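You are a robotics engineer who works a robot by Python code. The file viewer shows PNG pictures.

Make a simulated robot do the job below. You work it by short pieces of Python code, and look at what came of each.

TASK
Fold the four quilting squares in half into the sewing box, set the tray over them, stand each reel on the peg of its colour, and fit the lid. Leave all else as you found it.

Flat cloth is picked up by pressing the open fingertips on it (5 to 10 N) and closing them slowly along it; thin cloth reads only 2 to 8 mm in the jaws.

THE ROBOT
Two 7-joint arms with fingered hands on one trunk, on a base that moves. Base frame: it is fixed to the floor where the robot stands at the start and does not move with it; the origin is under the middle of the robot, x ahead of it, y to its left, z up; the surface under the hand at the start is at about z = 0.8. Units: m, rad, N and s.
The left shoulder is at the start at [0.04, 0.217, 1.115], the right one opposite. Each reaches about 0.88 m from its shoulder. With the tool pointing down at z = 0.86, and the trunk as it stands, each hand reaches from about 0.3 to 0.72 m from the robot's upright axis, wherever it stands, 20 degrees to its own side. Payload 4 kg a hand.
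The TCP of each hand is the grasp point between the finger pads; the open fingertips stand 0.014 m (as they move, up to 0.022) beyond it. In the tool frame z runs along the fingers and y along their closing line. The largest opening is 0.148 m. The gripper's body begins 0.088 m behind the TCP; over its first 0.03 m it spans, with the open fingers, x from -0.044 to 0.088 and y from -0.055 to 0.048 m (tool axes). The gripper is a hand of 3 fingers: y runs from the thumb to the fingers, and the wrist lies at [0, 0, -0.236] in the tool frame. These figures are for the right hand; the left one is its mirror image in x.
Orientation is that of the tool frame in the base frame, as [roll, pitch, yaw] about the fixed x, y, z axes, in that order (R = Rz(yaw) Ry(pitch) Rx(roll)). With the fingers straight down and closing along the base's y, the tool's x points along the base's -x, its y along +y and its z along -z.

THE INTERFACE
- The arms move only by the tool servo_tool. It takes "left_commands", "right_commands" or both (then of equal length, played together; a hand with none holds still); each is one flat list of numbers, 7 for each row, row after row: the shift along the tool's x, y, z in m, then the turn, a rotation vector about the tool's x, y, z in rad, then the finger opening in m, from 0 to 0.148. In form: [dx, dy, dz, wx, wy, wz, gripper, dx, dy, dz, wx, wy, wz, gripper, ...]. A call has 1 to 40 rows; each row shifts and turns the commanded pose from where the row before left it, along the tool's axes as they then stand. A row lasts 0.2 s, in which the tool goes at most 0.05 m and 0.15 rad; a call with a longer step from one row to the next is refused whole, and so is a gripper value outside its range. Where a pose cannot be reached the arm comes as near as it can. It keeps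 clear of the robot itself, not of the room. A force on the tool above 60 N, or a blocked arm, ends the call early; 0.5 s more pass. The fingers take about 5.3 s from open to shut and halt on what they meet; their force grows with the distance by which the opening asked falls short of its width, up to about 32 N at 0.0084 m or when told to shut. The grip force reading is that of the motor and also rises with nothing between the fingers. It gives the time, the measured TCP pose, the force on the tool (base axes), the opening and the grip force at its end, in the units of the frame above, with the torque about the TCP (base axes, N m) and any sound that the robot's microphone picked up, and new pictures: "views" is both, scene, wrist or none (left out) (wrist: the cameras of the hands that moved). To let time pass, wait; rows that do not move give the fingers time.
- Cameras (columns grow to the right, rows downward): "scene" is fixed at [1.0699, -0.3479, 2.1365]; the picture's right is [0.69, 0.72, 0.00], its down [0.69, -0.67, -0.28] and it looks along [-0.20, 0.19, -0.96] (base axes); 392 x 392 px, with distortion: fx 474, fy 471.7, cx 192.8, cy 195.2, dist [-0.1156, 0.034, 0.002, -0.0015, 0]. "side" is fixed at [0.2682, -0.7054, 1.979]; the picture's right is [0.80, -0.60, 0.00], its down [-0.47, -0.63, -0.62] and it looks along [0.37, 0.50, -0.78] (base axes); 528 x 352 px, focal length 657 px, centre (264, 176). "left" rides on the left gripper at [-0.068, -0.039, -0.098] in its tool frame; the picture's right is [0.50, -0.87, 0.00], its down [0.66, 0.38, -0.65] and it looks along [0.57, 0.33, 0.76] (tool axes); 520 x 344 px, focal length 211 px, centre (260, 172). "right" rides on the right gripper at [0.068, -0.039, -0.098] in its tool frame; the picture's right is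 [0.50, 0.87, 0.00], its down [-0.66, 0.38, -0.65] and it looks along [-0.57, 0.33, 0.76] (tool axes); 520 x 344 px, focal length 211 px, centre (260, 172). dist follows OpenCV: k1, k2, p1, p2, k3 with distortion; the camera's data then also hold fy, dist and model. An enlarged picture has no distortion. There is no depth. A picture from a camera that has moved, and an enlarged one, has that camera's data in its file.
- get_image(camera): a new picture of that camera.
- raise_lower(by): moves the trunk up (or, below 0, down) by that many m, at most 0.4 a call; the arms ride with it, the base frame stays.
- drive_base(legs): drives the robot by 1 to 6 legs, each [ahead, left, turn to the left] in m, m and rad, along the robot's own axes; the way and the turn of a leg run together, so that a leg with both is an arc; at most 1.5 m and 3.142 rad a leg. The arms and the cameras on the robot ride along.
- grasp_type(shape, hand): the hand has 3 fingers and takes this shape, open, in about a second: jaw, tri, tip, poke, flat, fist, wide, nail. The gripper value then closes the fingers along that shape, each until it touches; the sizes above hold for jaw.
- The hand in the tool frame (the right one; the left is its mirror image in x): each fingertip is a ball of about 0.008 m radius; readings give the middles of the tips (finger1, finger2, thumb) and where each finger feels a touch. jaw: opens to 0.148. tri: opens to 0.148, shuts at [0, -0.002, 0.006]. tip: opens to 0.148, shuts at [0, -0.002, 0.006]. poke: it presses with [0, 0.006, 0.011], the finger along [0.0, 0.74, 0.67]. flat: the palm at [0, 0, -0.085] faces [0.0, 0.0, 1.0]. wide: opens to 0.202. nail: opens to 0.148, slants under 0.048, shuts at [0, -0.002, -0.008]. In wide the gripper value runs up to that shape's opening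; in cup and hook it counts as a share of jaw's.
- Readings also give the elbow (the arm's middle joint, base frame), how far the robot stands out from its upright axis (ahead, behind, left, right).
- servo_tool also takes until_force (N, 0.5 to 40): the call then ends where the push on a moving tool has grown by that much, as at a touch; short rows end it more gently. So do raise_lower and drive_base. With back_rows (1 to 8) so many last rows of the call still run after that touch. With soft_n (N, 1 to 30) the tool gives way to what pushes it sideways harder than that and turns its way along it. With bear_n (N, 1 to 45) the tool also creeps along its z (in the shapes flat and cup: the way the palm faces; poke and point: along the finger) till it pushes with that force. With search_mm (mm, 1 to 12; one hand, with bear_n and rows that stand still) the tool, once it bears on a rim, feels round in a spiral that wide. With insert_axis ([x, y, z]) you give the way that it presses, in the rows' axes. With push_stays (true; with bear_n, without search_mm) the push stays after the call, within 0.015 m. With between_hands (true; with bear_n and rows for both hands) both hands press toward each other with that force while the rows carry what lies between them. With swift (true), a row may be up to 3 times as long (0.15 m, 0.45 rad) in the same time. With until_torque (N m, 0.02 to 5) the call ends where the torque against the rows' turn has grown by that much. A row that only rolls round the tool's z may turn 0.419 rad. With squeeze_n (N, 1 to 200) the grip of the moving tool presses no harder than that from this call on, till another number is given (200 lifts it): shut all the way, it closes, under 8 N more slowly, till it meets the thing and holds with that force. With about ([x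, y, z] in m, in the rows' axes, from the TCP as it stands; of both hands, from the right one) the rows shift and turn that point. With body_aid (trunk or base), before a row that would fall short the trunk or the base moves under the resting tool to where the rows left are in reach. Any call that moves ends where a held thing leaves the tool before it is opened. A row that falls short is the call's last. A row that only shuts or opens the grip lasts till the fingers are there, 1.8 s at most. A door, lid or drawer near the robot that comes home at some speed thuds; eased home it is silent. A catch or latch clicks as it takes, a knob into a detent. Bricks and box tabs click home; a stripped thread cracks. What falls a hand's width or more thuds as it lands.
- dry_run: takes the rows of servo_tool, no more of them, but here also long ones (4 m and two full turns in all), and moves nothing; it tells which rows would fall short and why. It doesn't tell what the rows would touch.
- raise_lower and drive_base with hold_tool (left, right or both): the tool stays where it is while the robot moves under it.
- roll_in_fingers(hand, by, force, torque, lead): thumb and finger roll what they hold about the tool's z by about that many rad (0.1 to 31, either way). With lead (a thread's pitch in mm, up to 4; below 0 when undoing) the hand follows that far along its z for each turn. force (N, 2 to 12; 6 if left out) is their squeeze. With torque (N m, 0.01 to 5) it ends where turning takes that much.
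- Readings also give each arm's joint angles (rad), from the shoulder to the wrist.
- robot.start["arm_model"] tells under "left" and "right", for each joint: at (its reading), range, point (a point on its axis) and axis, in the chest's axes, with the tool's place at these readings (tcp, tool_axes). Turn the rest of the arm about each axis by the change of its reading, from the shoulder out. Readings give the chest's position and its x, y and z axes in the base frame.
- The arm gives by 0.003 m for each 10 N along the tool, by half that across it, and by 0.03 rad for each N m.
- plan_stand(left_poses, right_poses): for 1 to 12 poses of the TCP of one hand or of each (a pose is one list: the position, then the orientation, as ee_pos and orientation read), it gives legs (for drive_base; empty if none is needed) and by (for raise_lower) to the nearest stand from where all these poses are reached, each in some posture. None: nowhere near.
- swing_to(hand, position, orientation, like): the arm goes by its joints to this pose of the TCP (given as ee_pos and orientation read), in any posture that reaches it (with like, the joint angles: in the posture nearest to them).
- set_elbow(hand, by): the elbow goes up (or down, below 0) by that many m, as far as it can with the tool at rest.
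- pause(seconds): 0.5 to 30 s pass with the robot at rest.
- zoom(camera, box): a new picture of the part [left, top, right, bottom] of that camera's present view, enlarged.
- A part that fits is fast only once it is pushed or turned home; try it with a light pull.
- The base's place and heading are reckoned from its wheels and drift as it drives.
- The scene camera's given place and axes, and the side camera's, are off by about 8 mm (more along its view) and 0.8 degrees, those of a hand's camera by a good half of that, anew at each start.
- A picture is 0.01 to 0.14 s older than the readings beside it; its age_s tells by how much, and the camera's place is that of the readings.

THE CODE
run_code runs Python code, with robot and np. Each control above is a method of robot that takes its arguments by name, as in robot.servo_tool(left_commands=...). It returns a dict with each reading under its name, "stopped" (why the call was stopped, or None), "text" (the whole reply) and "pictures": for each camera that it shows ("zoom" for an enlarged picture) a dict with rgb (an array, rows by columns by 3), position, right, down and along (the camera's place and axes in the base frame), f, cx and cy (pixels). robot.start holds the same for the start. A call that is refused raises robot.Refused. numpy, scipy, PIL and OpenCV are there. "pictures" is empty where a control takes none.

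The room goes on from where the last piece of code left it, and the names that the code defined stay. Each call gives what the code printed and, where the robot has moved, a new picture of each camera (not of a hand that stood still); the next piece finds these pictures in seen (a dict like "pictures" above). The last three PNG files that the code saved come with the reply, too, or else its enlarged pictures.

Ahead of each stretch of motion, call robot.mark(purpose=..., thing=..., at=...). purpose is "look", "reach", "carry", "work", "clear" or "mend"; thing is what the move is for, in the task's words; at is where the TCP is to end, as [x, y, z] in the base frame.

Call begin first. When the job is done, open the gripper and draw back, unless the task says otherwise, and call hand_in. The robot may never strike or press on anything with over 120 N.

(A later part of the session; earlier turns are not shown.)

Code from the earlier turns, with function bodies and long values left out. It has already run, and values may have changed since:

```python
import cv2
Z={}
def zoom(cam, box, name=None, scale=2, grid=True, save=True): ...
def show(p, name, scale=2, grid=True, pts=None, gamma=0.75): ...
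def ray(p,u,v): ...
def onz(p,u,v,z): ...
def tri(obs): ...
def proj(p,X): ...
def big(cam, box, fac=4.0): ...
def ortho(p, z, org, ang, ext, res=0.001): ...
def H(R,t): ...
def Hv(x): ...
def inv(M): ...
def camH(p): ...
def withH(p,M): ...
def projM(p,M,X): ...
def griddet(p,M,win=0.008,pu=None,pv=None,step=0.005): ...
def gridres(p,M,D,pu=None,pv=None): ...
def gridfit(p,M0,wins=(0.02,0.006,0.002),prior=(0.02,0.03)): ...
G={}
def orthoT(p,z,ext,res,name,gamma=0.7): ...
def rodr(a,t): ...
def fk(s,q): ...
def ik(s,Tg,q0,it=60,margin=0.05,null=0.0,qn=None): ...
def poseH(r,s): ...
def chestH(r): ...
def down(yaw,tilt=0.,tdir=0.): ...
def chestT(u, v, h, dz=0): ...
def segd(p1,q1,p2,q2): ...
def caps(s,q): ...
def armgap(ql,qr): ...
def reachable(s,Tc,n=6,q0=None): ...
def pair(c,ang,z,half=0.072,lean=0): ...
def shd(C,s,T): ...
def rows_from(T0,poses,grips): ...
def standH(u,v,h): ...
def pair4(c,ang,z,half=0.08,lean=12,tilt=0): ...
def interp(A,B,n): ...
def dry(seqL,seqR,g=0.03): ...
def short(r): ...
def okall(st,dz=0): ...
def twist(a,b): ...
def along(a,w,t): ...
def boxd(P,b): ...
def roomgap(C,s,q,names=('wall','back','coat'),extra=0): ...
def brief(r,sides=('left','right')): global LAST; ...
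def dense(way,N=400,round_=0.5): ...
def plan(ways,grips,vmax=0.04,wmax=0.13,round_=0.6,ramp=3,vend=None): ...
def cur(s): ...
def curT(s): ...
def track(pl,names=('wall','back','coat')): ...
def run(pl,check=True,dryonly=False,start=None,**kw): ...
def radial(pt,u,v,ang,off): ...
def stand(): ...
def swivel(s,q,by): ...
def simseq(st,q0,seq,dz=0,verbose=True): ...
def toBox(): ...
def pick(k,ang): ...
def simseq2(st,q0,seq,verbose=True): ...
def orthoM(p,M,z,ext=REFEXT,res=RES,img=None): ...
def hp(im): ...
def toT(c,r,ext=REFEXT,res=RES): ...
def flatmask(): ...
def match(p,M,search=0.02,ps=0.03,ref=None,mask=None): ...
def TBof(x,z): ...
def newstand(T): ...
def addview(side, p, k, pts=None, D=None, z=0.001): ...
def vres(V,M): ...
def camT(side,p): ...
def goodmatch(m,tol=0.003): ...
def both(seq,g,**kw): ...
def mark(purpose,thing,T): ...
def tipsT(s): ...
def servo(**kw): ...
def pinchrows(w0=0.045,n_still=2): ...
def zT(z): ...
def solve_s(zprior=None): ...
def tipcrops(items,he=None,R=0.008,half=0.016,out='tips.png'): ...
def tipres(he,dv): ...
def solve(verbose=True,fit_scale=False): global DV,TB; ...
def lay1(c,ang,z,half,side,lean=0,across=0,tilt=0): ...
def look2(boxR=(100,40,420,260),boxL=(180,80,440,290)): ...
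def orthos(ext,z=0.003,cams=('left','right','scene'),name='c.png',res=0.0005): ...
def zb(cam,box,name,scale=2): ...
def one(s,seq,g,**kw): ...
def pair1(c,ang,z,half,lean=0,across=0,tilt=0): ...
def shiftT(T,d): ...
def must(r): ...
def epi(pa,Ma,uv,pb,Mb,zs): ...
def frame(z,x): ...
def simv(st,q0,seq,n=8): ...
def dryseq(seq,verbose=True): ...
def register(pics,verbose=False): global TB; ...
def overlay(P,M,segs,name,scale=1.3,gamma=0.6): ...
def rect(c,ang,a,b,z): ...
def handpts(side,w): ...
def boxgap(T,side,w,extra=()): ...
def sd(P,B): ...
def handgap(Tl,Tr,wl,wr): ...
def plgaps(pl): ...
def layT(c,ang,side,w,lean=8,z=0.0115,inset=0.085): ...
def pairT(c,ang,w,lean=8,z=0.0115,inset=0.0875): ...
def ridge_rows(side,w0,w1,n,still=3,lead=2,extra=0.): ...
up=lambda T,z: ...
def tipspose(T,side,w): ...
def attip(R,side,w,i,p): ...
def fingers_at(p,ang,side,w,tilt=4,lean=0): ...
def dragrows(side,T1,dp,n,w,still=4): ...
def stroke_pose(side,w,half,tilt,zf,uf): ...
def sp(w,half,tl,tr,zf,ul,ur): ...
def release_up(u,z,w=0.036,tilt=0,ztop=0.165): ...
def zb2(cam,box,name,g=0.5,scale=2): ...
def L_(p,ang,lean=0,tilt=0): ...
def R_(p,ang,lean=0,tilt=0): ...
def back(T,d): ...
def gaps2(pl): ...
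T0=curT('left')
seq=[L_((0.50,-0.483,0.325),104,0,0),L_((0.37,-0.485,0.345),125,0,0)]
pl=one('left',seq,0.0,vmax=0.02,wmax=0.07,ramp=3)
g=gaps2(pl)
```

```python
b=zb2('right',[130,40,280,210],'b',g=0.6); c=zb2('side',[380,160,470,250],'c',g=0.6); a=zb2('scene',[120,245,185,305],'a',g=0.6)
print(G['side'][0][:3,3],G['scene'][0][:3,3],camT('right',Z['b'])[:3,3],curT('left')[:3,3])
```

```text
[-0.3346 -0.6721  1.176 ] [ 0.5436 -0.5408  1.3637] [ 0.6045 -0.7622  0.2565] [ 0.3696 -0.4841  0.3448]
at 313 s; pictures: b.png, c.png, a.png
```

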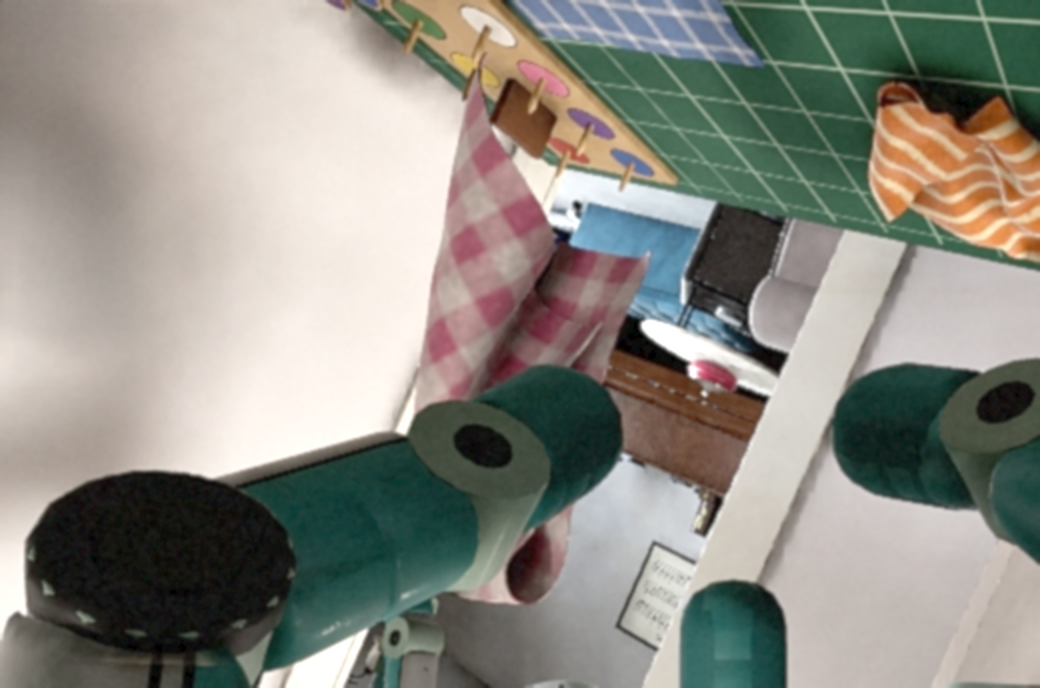

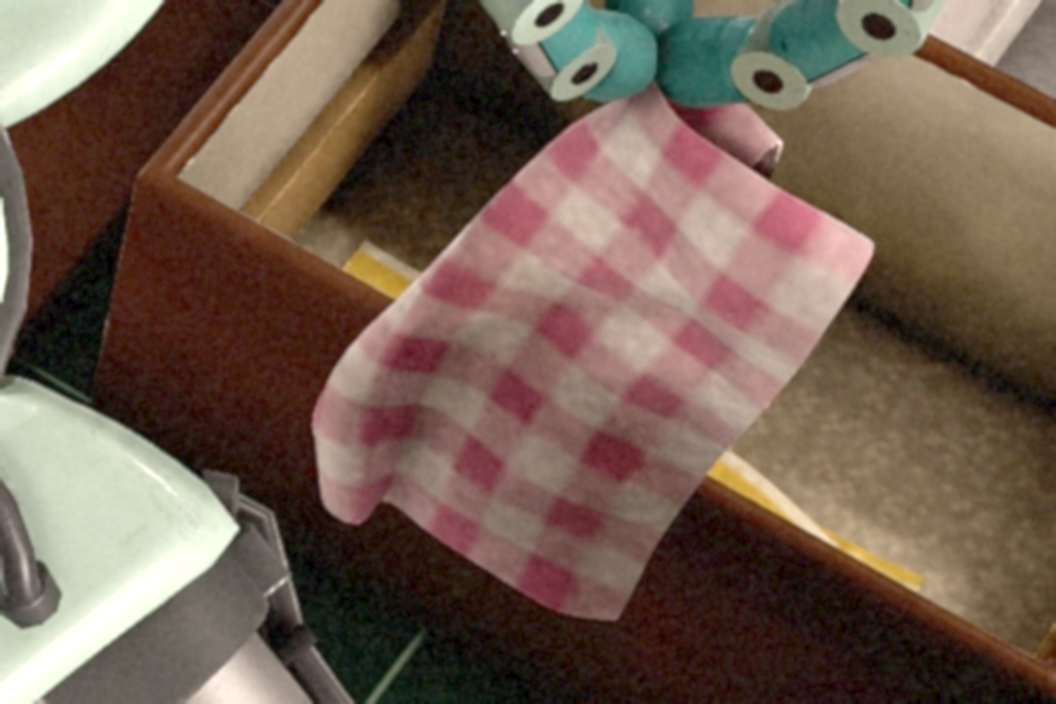

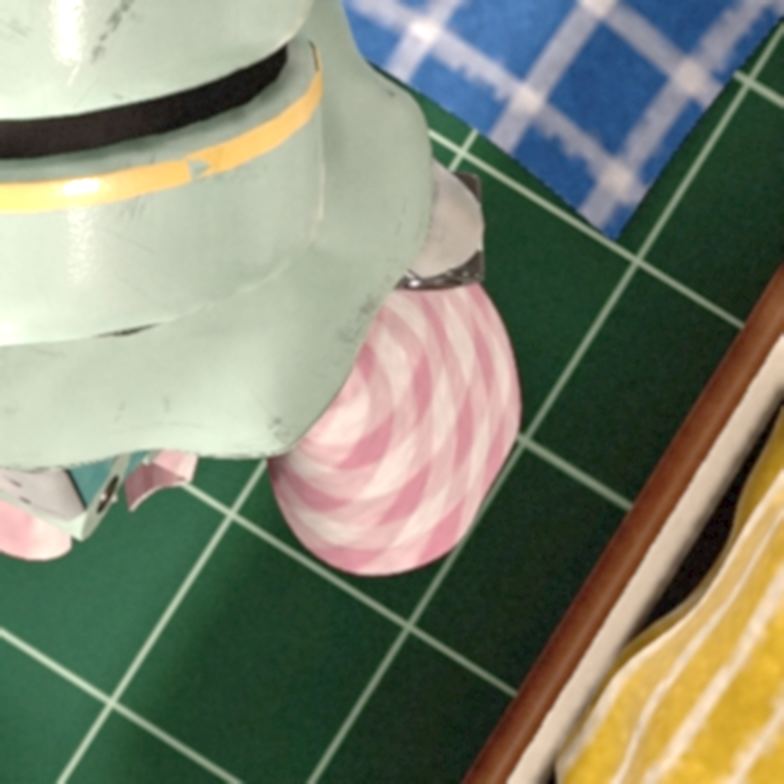

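```python
zb_=withH(Z['b'],camT('right',Z['b'])); cs=withH(Z['c'],G['side'][0]); sc=withH(Z['a'],G['scene'][0])
A_,e=tri([(cs,615/2,618/2),(zb_,648/2,255/2)]); print('A',A_,e)
for p in ((70,542),(40,558),(0,552)): print('B',p,tri([(cs,874/2,245/2),(sc,p[0]/2,p[1]/2)]))
for p in ((545,598),(565,560)): print('B',p,tri([(cs,874/2,245/2),(zb_,p[0]/2,p[1]/2)]))
print('bottom edge pt',tri([(cs,385/2,500/2),(zb_,555/2,248/2)]))
print('curl',tri([(cs,782/2,145/2),(sc,195/2,455/2)]),tri([(cs,782/2,145/2),(sc,130/2,505/2)]))
print('lowest',[np.round(onz(zb_,480/2,65/2,z),3) for z in (0.16,0.14,0.12)])
print('D?',[np.round(onz(zb_,603/2,324/2,z),3) for z in (0.24,0.23,0.22,0.21)])
```

```text
A [ 0.3525 -0.5214  0.1798] [0.0011, 0.0011]
B (70, 542) (array([ 0.3729, -0.5377,  0.3144]), [0.0032, 0.0032])
B (40, 558) (array([ 0.3701, -0.5406,  0.3182]), [0.0008, 0.0008])
B (0, 552) (array([ 0.3644, -0.5426,  0.3253]), [0.0001, 0.0001])
B (545, 598) (array([ 0.3617, -0.5454,  0.321 ]), [0.0057, 0.0057])
B (565, 560) (array([ 0.368 , -0.5468,  0.3069]), [0.0108, 0.0108])
bottom edge pt (array([ 0.3458, -0.4641,  0.1854]), [0.0018, 0.0018])
curl (array([ 0.3837, -0.5116,  0.3162]), [0.002, 0.002]) (array([ 0.3787, -0.5192,  0.3232]), [0.0043, 0.0043])
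lowest [array([ 0.435, -0.498,  0.16 ]), array([ 0.4  , -0.444,  0.14 ]), array([ 0.365, -0.389,  0.12 ])]
D? [array([ 0.511, -0.67 ,  0.24 ]), array([ 0.455, -0.614,  0.23 ]), array([ 0.399, -0.559,  0.22 ]), array([ 0.342, -0.503,  0.21 ])]
at 313 s; pictures: none, as the robot has not moved
```

```python
L0=curT('left'); L1=L_((0.385,-0.46,0.35),149,0,0); Dm=L1@inv(L0)
tf=lambda p:(Dm@np.r_[p,1])[:3]
A1=tf(A_); B1=tf([0.365,-0.543,0.325]); Q=A1+(B1-A1)/np.linalg.norm(B1-A1)*0.037; print(A1,B1,Q)
QR=R_(Q,122,82); pre=back(QR,0.06)
pl=both([(L1,pre)],0.0,vmax=0.025,wmax=0.08); pl['right']=(pl['right'][0],[0.035]*len(pl['right'][0]))
g=gaps2(pl); print(track(pl,('box','table'))); assert g[1]>0.01 and g[2]>0.01
mark('mend','pink quilting square',QR)
r=must(run(pl))
a=zb2('left',[100,0,420,260],'a'); b=zb2('right',[100,20,420,300],'b'); c=zb2('side',[370,140,490,250],'c')
```

```text
[ 0.3851 -0.5     0.1848] [ 0.4048 -0.5156  0.3299] [ 0.39   -0.5039  0.2212]
arm gap 0.117 hand gap 0.1078 box {'left': (0.2135, 'back'), 'right': (0.0368, '-v')} room {'left': {'coat': 0.294, 'back': 0.213, 'wall': 0.393}, 'right': {'coat': 0.154, 'back': 0.264, 'wall': 0.574}} rows 9
{'left': (array([ 2.08,  0.61, -1.45,  1.6 , -2.13,  2.54,  0.3 ]), array([ 0.134, -0.414,  0.471]), {'box': 0.217, 'table': 0.271}), 'right': (array([ 0.79,  0.41, -0.78,  2.31,  1.26, -1.03, -1.13]), array([ 0.667, -0.931,  0.086]), {'box': 0.038, 'table': 0.154})}
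9 rows
t 315.7 stopped: None | robot [0.8848, -0.801, 1.099]
  left pos [ 0.9242 -0.3138  1.1506] F [0.6, 0.0, -0.5] T [-0.01, 0.1, 0.01] w 0.0086 gf 9.9 q [2.089, 0.614, -1.44, 1.625, -2.114, 2.534, 0.325] elb [0.667, -0.338, 1.272]
  right pos [ 0.9861 -0.3939  1.0297] F [-3.2, 0.5, 1.5] T [-0.22, -0.26, -0.21] w 0.0347 gf 0.0 q [0.794, 0.415, -0.784, 2.335, 1.253, -1.031, -1.114] elb [1.326, -0.69, 0.887]
  >> left joints allow a turn about the tool's z of: [3.316, -2.793]
  >> right joints allow a turn about the tool's z of: [4.189, -4.363]
  >> stops so far: 1
at 316 s; pictures: scene, right, left, side, a.png, b.png, c.png
```

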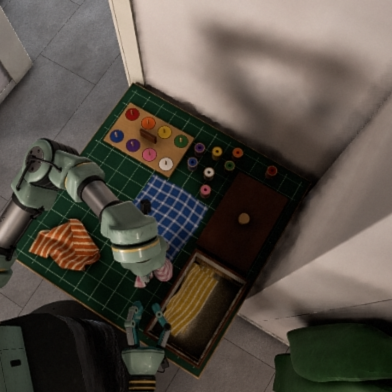

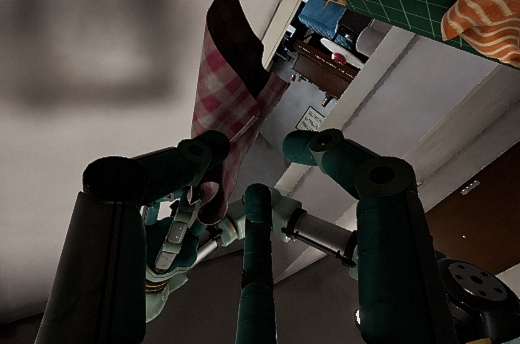

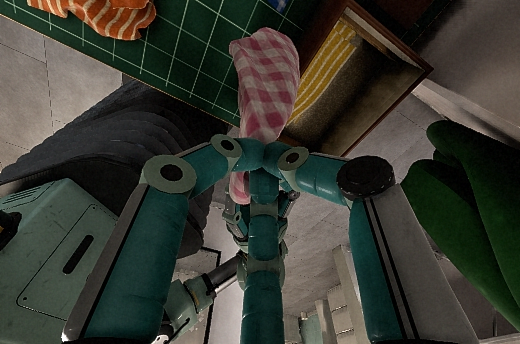

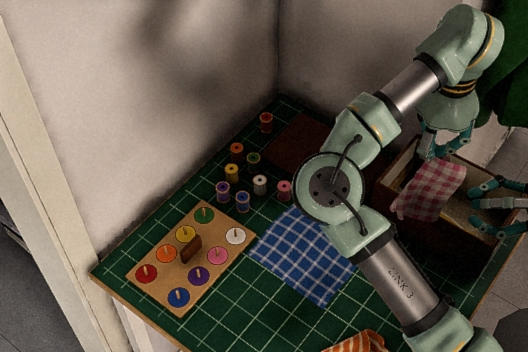

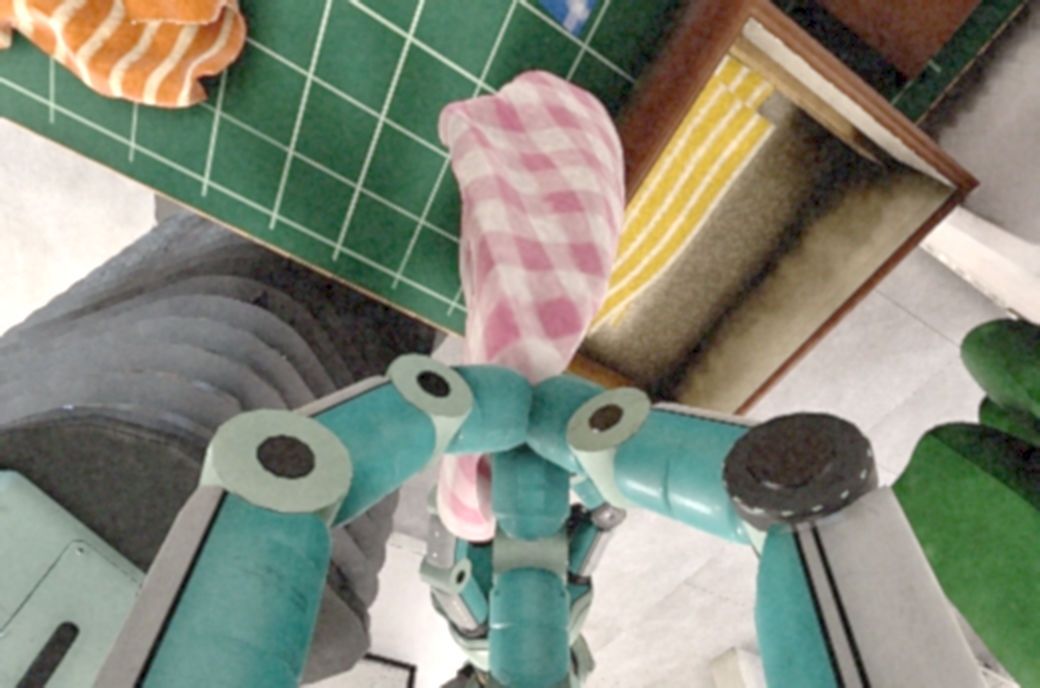

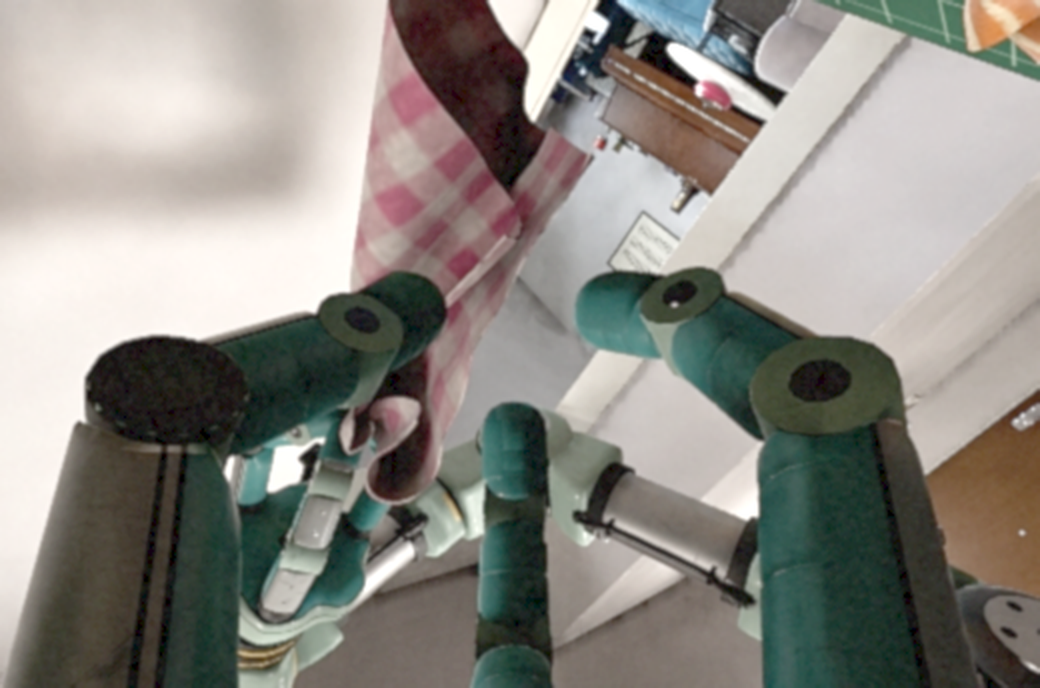

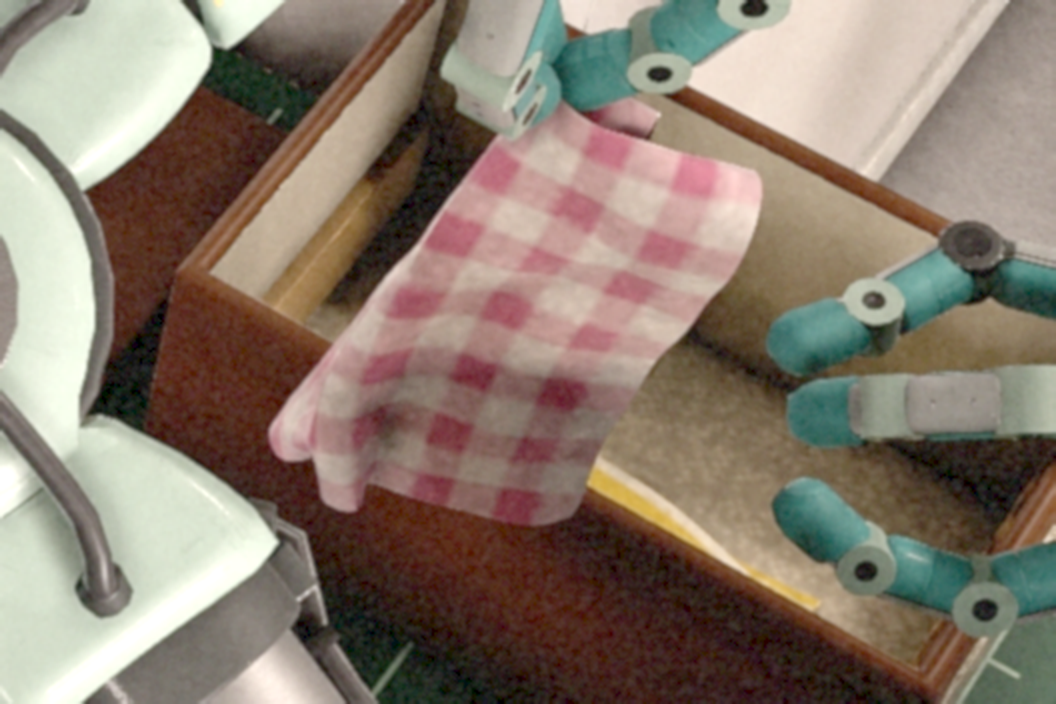

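```python
import time
PR=big('right',[0,0,520,344],2); show(PR,'a',1,gamma=0.55)
print(np.round(curT('left'),3),np.round(curT('right'),3))
print(Z['b']['f'],Z['b']['cx'],Z['b']['cy'],Z['c']['f'],Z['c']['cx'],Z['c']['cy'])
for k in 'bc':
    p=Z[k]; im=p['rgb'].astype(float); im=255*np.clip(im/max(np.percentile(im,99.5),50),0,1)**0.7
    q=dict(p); q['rgb']=im.astype(np.uint8); show(q,k,2,grid=False,gamma=1)
print(tri([(withH(Z['b'],camT('right',Z['b'])),296,77.5),(withH(Z['c'],G['side'][0]),287.5,257.5)]))
```

```text
[[ 0.856 -0.517  0.009  0.384]
 [-0.517 -0.856  0.001 -0.46 ]
 [ 0.007 -0.006 -1.     0.35 ]
 [ 0.     0.     0.     1.   ]] [[ 0.073 -0.849 -0.524  0.422]
 [-0.116 -0.529  0.841 -0.555]
 [-0.99  -0.001 -0.138  0.229]
 [ 0.     0.     0.     1.   ]]
259.3 260.0 186.7 2101.9 -267.2 115.2
(array([ 0.3855, -0.5053,  0.1842]), [0.0003, 0.0003])
at 316 s; pictures: a.png, b.png, c.png
```

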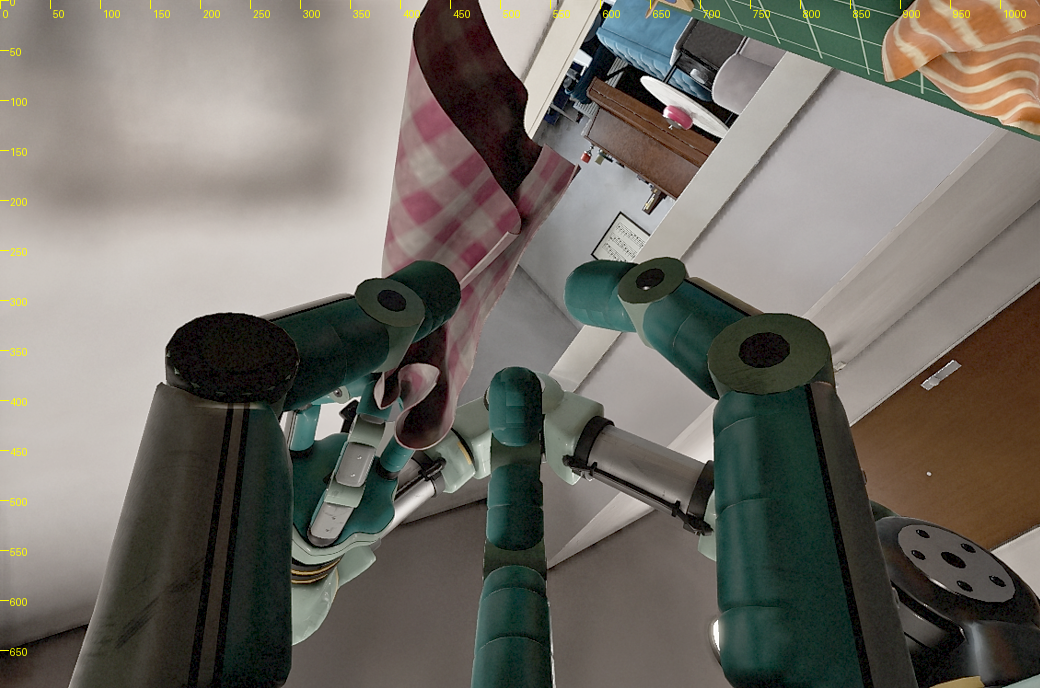

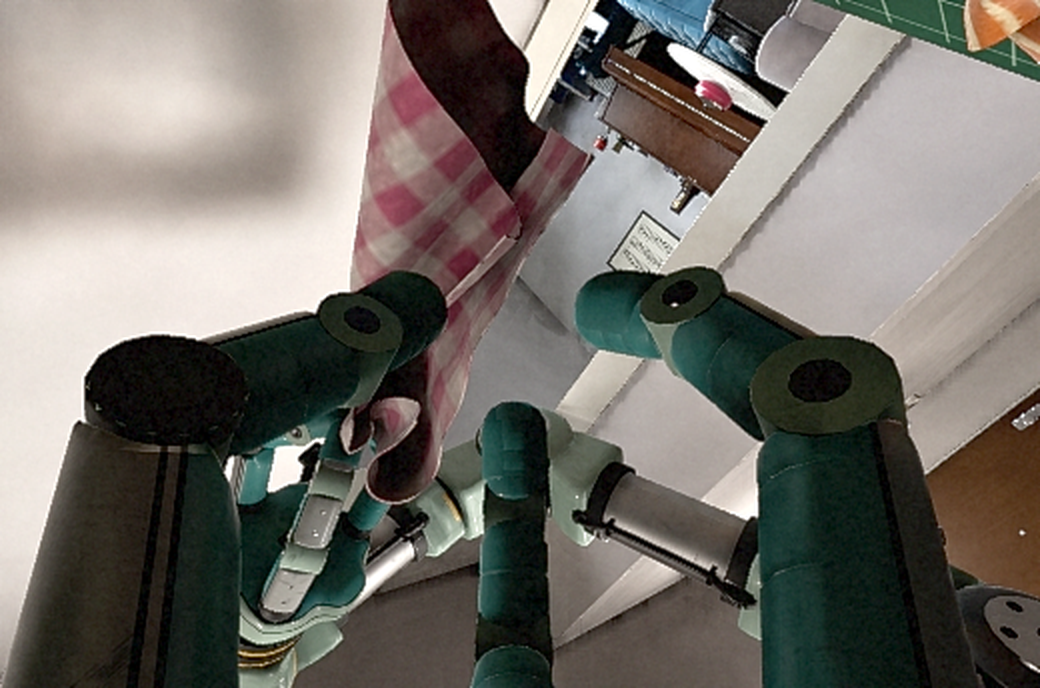

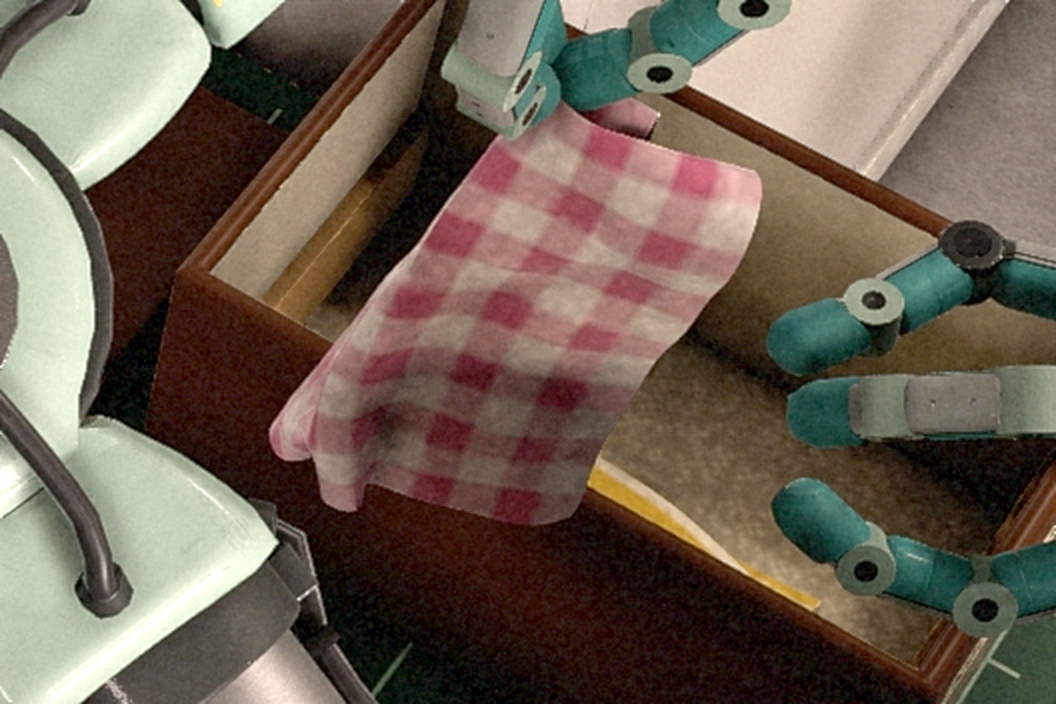

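```python
C=withH(robot.start['pictures']['scene'],G['scene'][0]); c=proj(C,[0.39,-0.48,0.25]); print(c)
zb2('scene',[c[0]-40,c[1]-40,c[0]+40,c[1]+40],'a',scale=2.2)
zb2('left',[130,60,390,232],'d',scale=2)
pb=withH(Z['b'],camT('right',Z['b']))
for z in (0.19,0.2,0.21,0.22,0.23): print(z,onz(pb,259,116,z))
```

```text
[148.4439 274.0733]
0.19 [ 0.4623 -0.5719  0.19  ]
0.2 [ 0.4346 -0.5438  0.2   ]
0.21 [ 0.4069 -0.5158  0.21  ]
0.22 [ 0.3791 -0.4877  0.22  ]
0.23 [ 0.3514 -0.4597  0.23  ]
at 316 s; pictures: a.png, d.png
```

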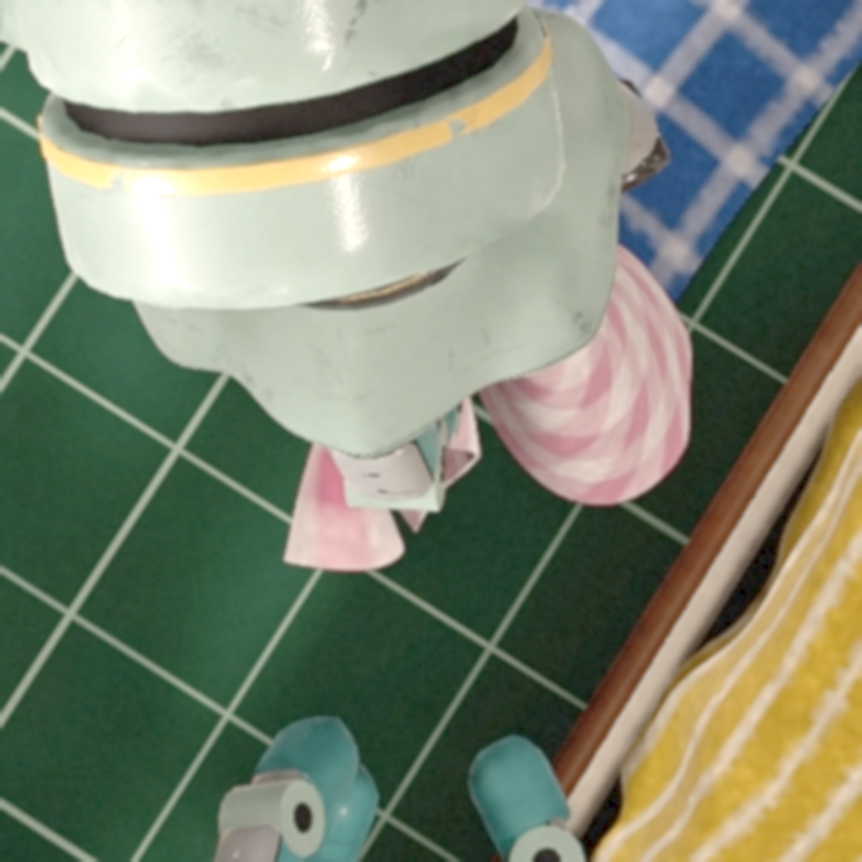

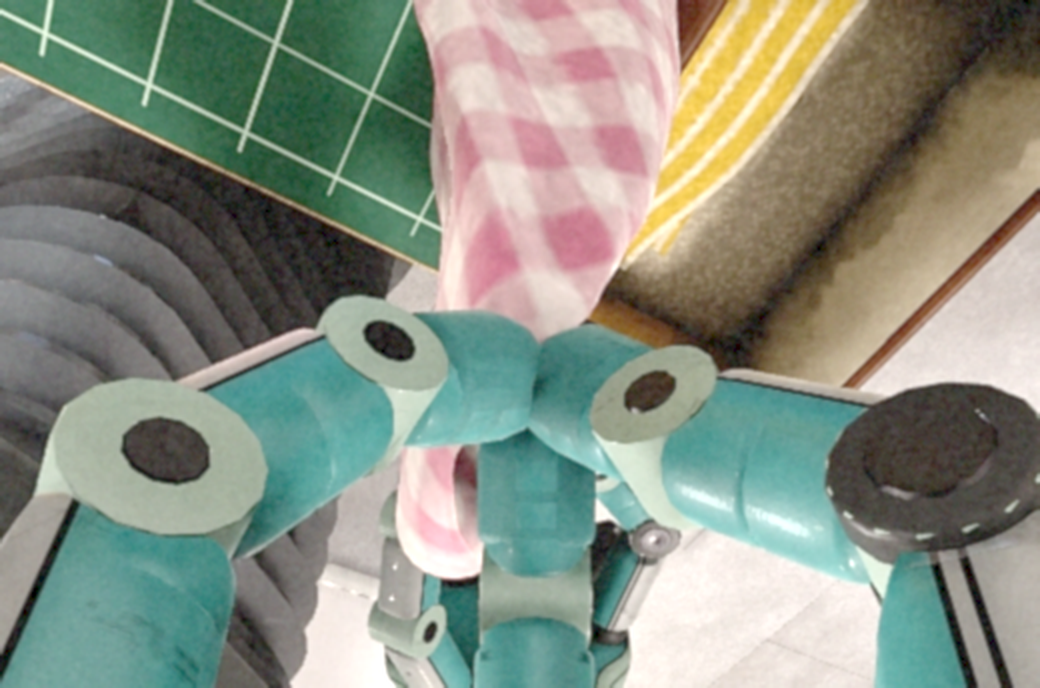

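```python
ps=withH(Z['a'],G['scene'][0]); pc=withH(Z['c'],G['side'][0])
print('A',tri([(pb,296,77.5),(pc,287.5,257.5),(ps,285/2.2,562/2.2)]))
print('other',tri([(pb,259,116),(ps,415/2.2,528/2.2)]), tri([(pb,259,116),(ps,445/2.2,487/2.2)]), tri([(pb,259,116),(ps,478/2.2,455/2.2)]))
print('B curl',tri([(pb,210,247),(pc,380,90),(ps,395/2.2,560/2.2)]))
# edge mid points: intersect right-cam ray with side-cam edge polyline
edge_c=np.array([(575,515),(590,470),(620,415),(655,360),(700,315),(745,255),(760,200)])/2
edge_b=np.array([(592,155),(560,205),(530,245),(505,295),(480,335),(462,385),(445,410),(440,460)])/2
ec=np.concatenate([np.linspace(edge_c[i],edge_c[i+1],20) for i in range(len(edge_c)-1)])
for e in edge_b:
    R=[tri([(pb,*e),(pc,*x)]) for x in ec]; i=np.argmin([r[1][0] for r in R]); print(e*2,ec[i]*2,R[i])
for T in (QR,):
    print(np.round(tipspose(T,'right',0.035),4)); print(np.round(tipspose(T,'right',0.0),4))
```

```text
A (array([ 0.3778, -0.5101,  0.1882]), [0.0097, 0.0051, 0.0135])
other (array([ 0.393 , -0.5001,  0.2152]), [0.0012, 0.0012]) (array([ 0.3909, -0.4919,  0.2168]), [0.0054, 0.0054]) (array([ 0.3904, -0.4852,  0.2179]), [0.0098, 0.0098])
B curl (array([ 0.4015, -0.5174,  0.3209]), [0.013, 0.0054, 0.0091])
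[592. 155.] [575.7895 512.6316] (array([ 0.3859, -0.5053,  0.1843]), [0.0001, 0.0001])
[560. 205.] [587.6316 477.1053] (array([ 0.3862, -0.505 ,  0.2014]), [0.0, 0.0])
[530. 245.] [605.7895 441.0526] (array([ 0.3892, -0.5056,  0.2165]), [0.0001, 0.0001])
[505. 295.] [625.5263 406.3158] (array([ 0.389 , -0.5075,  0.235 ]), [0.0002, 0.0002])
[480. 335.] [649.4737 368.6842] (array([ 0.3918, -0.5095,  0.251 ]), [0.0001, 0.0001])
[462. 385.] [681.0526 333.9474] (array([ 0.3917, -0.5143,  0.2703]), [0.0001, 0.0001])
[445. 410.] [704.7368 308.6842] (array([ 0.3954, -0.517 ,  0.2801]), [0.0, 0.0])
[440. 460.] [723.6842 283.4211] (array([ 0.3872, -0.521 ,  0.3033]), [0.0002, 0.0002])
[[ 0.3777 -0.5082  0.1985]
 [ 0.3745 -0.503   0.2423]
 [ 0.4085 -0.4853  0.2204]]
[[ 0.384  -0.5018  0.2136]
 [ 0.383  -0.5001  0.2273]
 [ 0.3937 -0.4946  0.2204]]
at 316 s; pictures: none, as the robot has not moved
```

```python
PB0=withH(PR,camT('right',PR))
Q1=back(R_((0.391,-0.508,0.243),122,82),0.032)
pl=one('right',[Q1],0.035,vmax=0.015,ramp=2)
print(track(pl,('box','table'))); gaps2(pl)
mark('reach','pink quilting square',Q1)
r=must(run(pl))
PR=big('right',[100,0,400,260],3.5); PB1=withH(PR,camT('right',PR)); show(PR,'a',1,gamma=0.55)
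```

```text
{'right': (array([ 0.86,  0.34, -0.8 ,  2.28,  1.24, -1.07, -1.06]), array([ 0.662, -0.899,  0.097]), {'box': 0.04, 'table': 0.157})}
arm gap 0.089 hand gap 0.0797 box {'right': (0.0394, '-v')} room {'right': {'coat': 0.161, 'back': 0.253, 'wall': 0.555}} rows 4
4 rows
t 317.2 stopped: None | robot [0.8848, -0.801, 1.099]
  right pos [ 0.9677 -0.3787  1.0475] F [-2.8, 0.5, 1.0] T [-0.15, -0.17, -0.16] w 0.0347 gf 0.1 q [0.86, 0.342, -0.808, 2.3, 1.229, -1.08, -1.038] elb [1.312, -0.66, 0.899]
  >> right joints allow a turn about the tool's z of: [4.189, -4.538]
  >> stops so far: 1
at 317 s; pictures: scene, right, side, a.png
```

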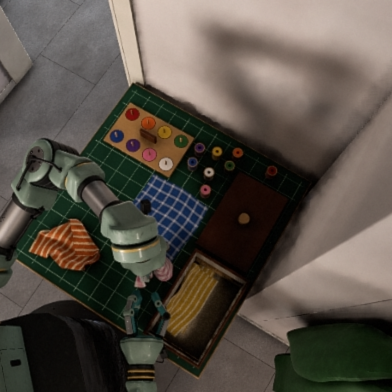

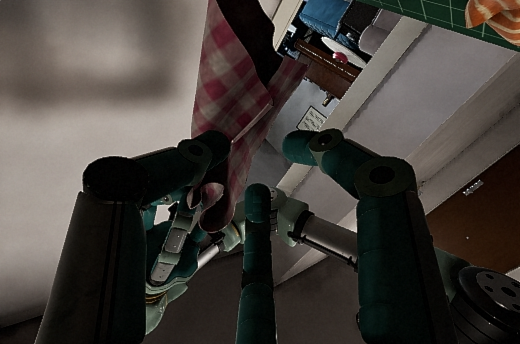

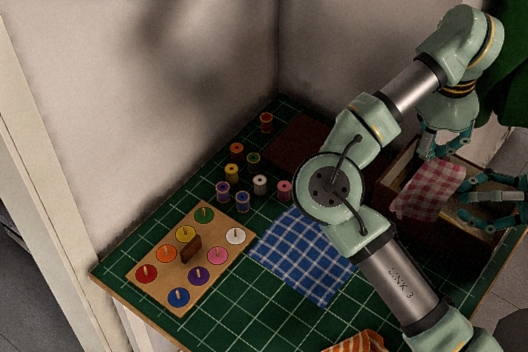

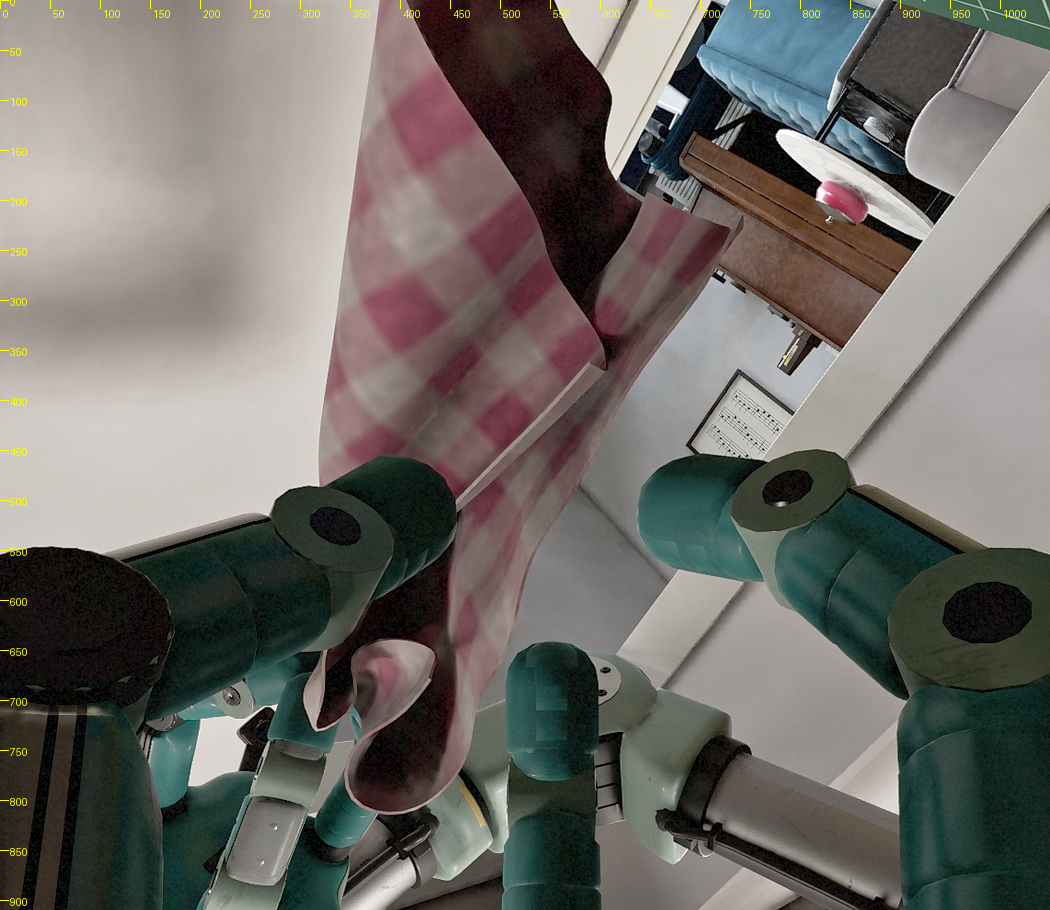

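```python
print('C',tri([(pb,260,117.5),(PB1,606,368)]), tri([(PB0,520,232),(PB1,606,368)]))
print('A',tri([(pb,296,77.5),(PB1,742,218)]), tri([(PB0,579,167),(PB1,742,218)]))
print('A2',tri([(PB0,543,145),(PB1,648,194)]))
print('Bcorner',tri([(PB0,438,368),(PB1,433,650)]))
print('curl',tri([(PB0,420,449),(PB1,385,813)]))
print('BC top',tri([(PB0,385,407),(PB1,320,729)]))
zb2('side',[400,140,510,213],'c',scale=2); pc=withH(Z['c'],G['side'][0])
C=withH(robot.start['pictures']['scene'],G['scene'][0]); c=proj(C,[0.39,-0.49,0.25])
zb2('scene',[c[0]-33,c[1]-33,c[0]+33,c[1]+33],'b',scale=2.2); ps=withH(Z['b'],G['scene'][0])
```

```text
C (array([ 0.3814, -0.4915,  0.2194]), [0.0001, 0.0001]) (array([ 0.3832, -0.4933,  0.219 ]), [0.0001, 0.0001])
A (array([ 0.3884, -0.5075,  0.184 ]), [0.0002, 0.0002]) (array([ 0.3889, -0.5081,  0.1841]), [0.0003, 0.0003])
A2 (array([ 0.3653, -0.46  ,  0.1882]), [0.0002, 0.0002])
Bcorner (array([ 0.3863, -0.4947,  0.2985]), [0.0, 0.0])
curl (array([ 0.386 , -0.5111,  0.3426]), [0.0014, 0.0014])
BC top (array([ 0.41  , -0.4999,  0.319 ]), [0.0007, 0.0007])
at 317 s; pictures: c.png, b.png
```

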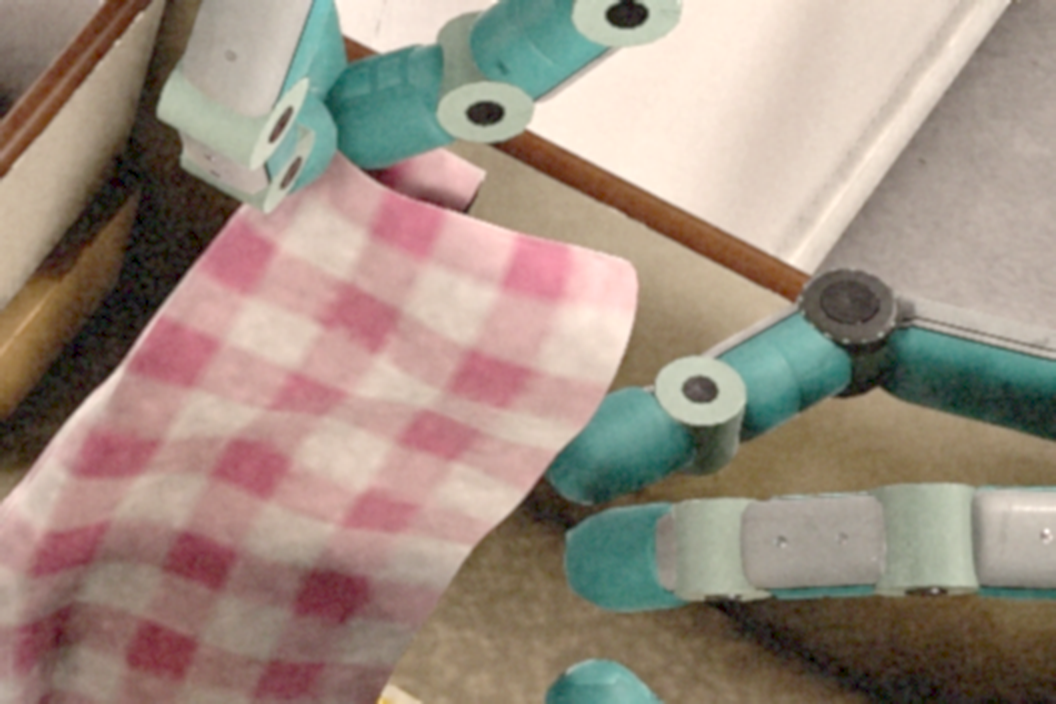

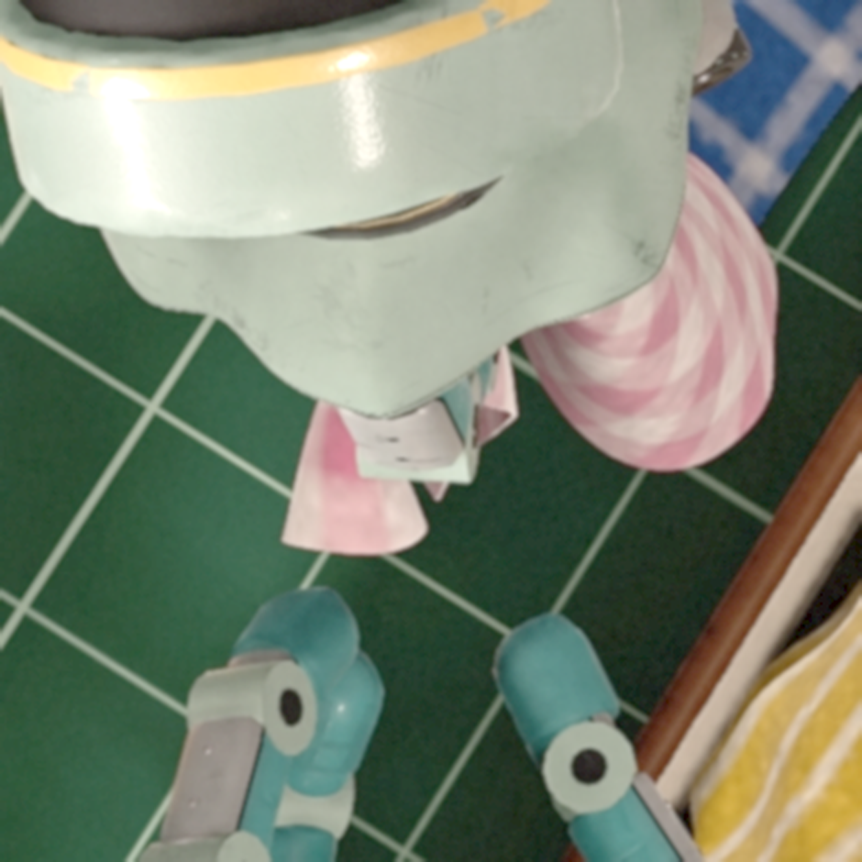

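```python
def sweep(P0,P1,px,dr=(0.08,0.3),win=9,n=220):
    """depth of pixel px of P1 by NCC against P0 (fronto-parallel patches)"""
    g0=cv2.GaussianBlur(P0['rgb'].astype(np.float32),(0,0),1.0); g1=cv2.GaussianBlur(P1['rgb'].astype(np.float32),(0,0),1.6)
    yy,xx=np.mgrid[-win:win+1,-win:win+1]*2.5
    U=(px[0]+xx).astype(np.float32); V=(px[1]+yy).astype(np.float32)
    a=cv2.remap(g1,U-0.5,V-0.5,cv2.INTER_LINEAR).reshape(-1,3); a=(a-a.mean(0)).ravel()
    D=((U-P1['cx'])/P1['f'])[...,None]*P1['right']+((V-P1['cy'])/P1['f'])[...,None]*P1['down']+P1['along']
    best=(-2,None)
    for d in np.linspace(*dr,n):
        X=P1['position']+D*d; Y=X-P0['position']; z=Y@P0['along']
        u=(P0['cx']+P0['f']*(Y@P0['right'])/z-0.5).astype(np.float32); v=(P0['cy']+P0['f']*(Y@P0['down'])/z-0.5).astype(np.float32)
        b=cv2.remap(g0,u,v,cv2.INTER_LINEAR).reshape(-1,3); b=(b-b.mean(0)).ravel()
        c=a@b/np.linalg.norm(a)/max(np.linalg.norm(b),1e-6)
        if c>best[0]: best=(round(float(c),2),X[win,win])
    return best
E=np.array([0.389,-0.5056]); dd=np.array([np.cos(np.radians(122)),np.sin(np.radians(122))]); nn=np.array([dd[1],-dd[0]])
for px in [(545,355),(500,415),(500,240),(535,290),(405,315),(430,120),(410,220),(390,400),(470,170),(670,240),(610,305),(690,250),(520,500),(470,630),(570,420),(560,400),(510,455)]:
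    c,X=sweep(PB0,PB1,px); print(px,c,np.round(X,4),'depth',round((X[:2]-E)@dd,4),'lat',round((X[:2]-E)@nn,4))
```

```text
(545, 355) 0.97 [ 0.3714 -0.4623  0.2296] depth 0.0461 lat 0.0081
(500, 415) 0.87 [ 0.3773 -0.465   0.2465] depth 0.0406 lat 0.0117
(500, 240) 0.97 [ 0.4098 -0.4794  0.2082] depth 0.0113 lat 0.0315
(535, 290) 0.86 [ 0.3859 -0.4654  0.2162] depth 0.0358 lat 0.0187
(405, 315) 0.99 [ 0.4174 -0.4733  0.2288] depth 0.0123 lat 0.0412
(430, 120) 0.83 [ 0.4285 -0.4752  0.1975] depth 0.0049 lat 0.0496
(410, 220) 0.93 [ 0.4252 -0.4754  0.2125] depth 0.0064 lat 0.0467
(390, 400) 1.0 [ 0.4162 -0.4785  0.2441] depth 0.0085 lat 0.0374
(470, 170) 0.93 [ 0.422  -0.4809  0.2005] depth 0.0035 lat 0.0411
(670, 240) 0.88 [ 0.368  -0.4757  0.1933] depth 0.0365 lat -0.0019
(610, 305) 0.95 [ 0.3622 -0.4638  0.2124] depth 0.0496 lat -0.0005
(690, 250) 0.83 [ 0.3881 -0.5007  0.1924] depth 0.0046 lat 0.0019
(520, 500) 0.87 [ 0.3801 -0.4882  0.2558] depth 0.0195 lat 0.0017
(470, 630) 0.91 [ 0.3835 -0.4991  0.2873] depth 0.0084 lat -0.0013
(570, 420) 0.97 [ 0.3783 -0.4872  0.234 ] depth 0.0213 lat 0.0007
(560, 400) 0.91 [ 0.392  -0.4952  0.2276] depth 0.0072 lat 0.0081
(510, 455) 0.92 [ 0.3807 -0.4785  0.2499] depth 0.0274 lat 0.0073
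at 317 s; pictures: none, as the robot has not moved
```

```python
QR=R_((0.3847,-0.5029,0.2145),122,82)
pl=one('right',[back(QR,0.02),QR],[0.035,0.028,0.022],vmax=0.012,ramp=2)
print(track(pl,('box','table'))); gaps2(pl)
mark('reach','pink quilting square',QR)
r=must(run(pl))
zb2('right',[170,60,350,179],'a',scale=2); zb2('side',[400,160,510,233],'c',scale=2)
```

```text
{'right': (array([ 0.79,  0.24, -0.86,  2.18,  1.14, -1.03, -1.15]), array([ 0.63 , -0.883,  0.073]), {'box': 0.02, 'table': 0.139})}
arm gap 0.091 hand gap 0.0816 box {'right': (0.0227, '-u')} room {'right': {'coat': 0.168, 'back': 0.24, 'wall': 0.523}} rows 6
6 rows
t 319.0 stopped: None | robot [0.8848, -0.801, 1.099]
  right pos [ 0.9356 -0.354   1.0155] F [-2.8, 0.3, 1.5] T [-0.2, -0.25, -0.2] w 0.0185 gf 2.2 q [0.791, 0.239, -0.86, 2.203, 1.129, -1.044, -1.131] elb [1.275, -0.652, 0.874]
  >> right joints allow a turn about the tool's z of: [3.316, -4.538]
  >> stops so far: 1
at 319 s; pictures: scene, right, side, a.png, c.png
```

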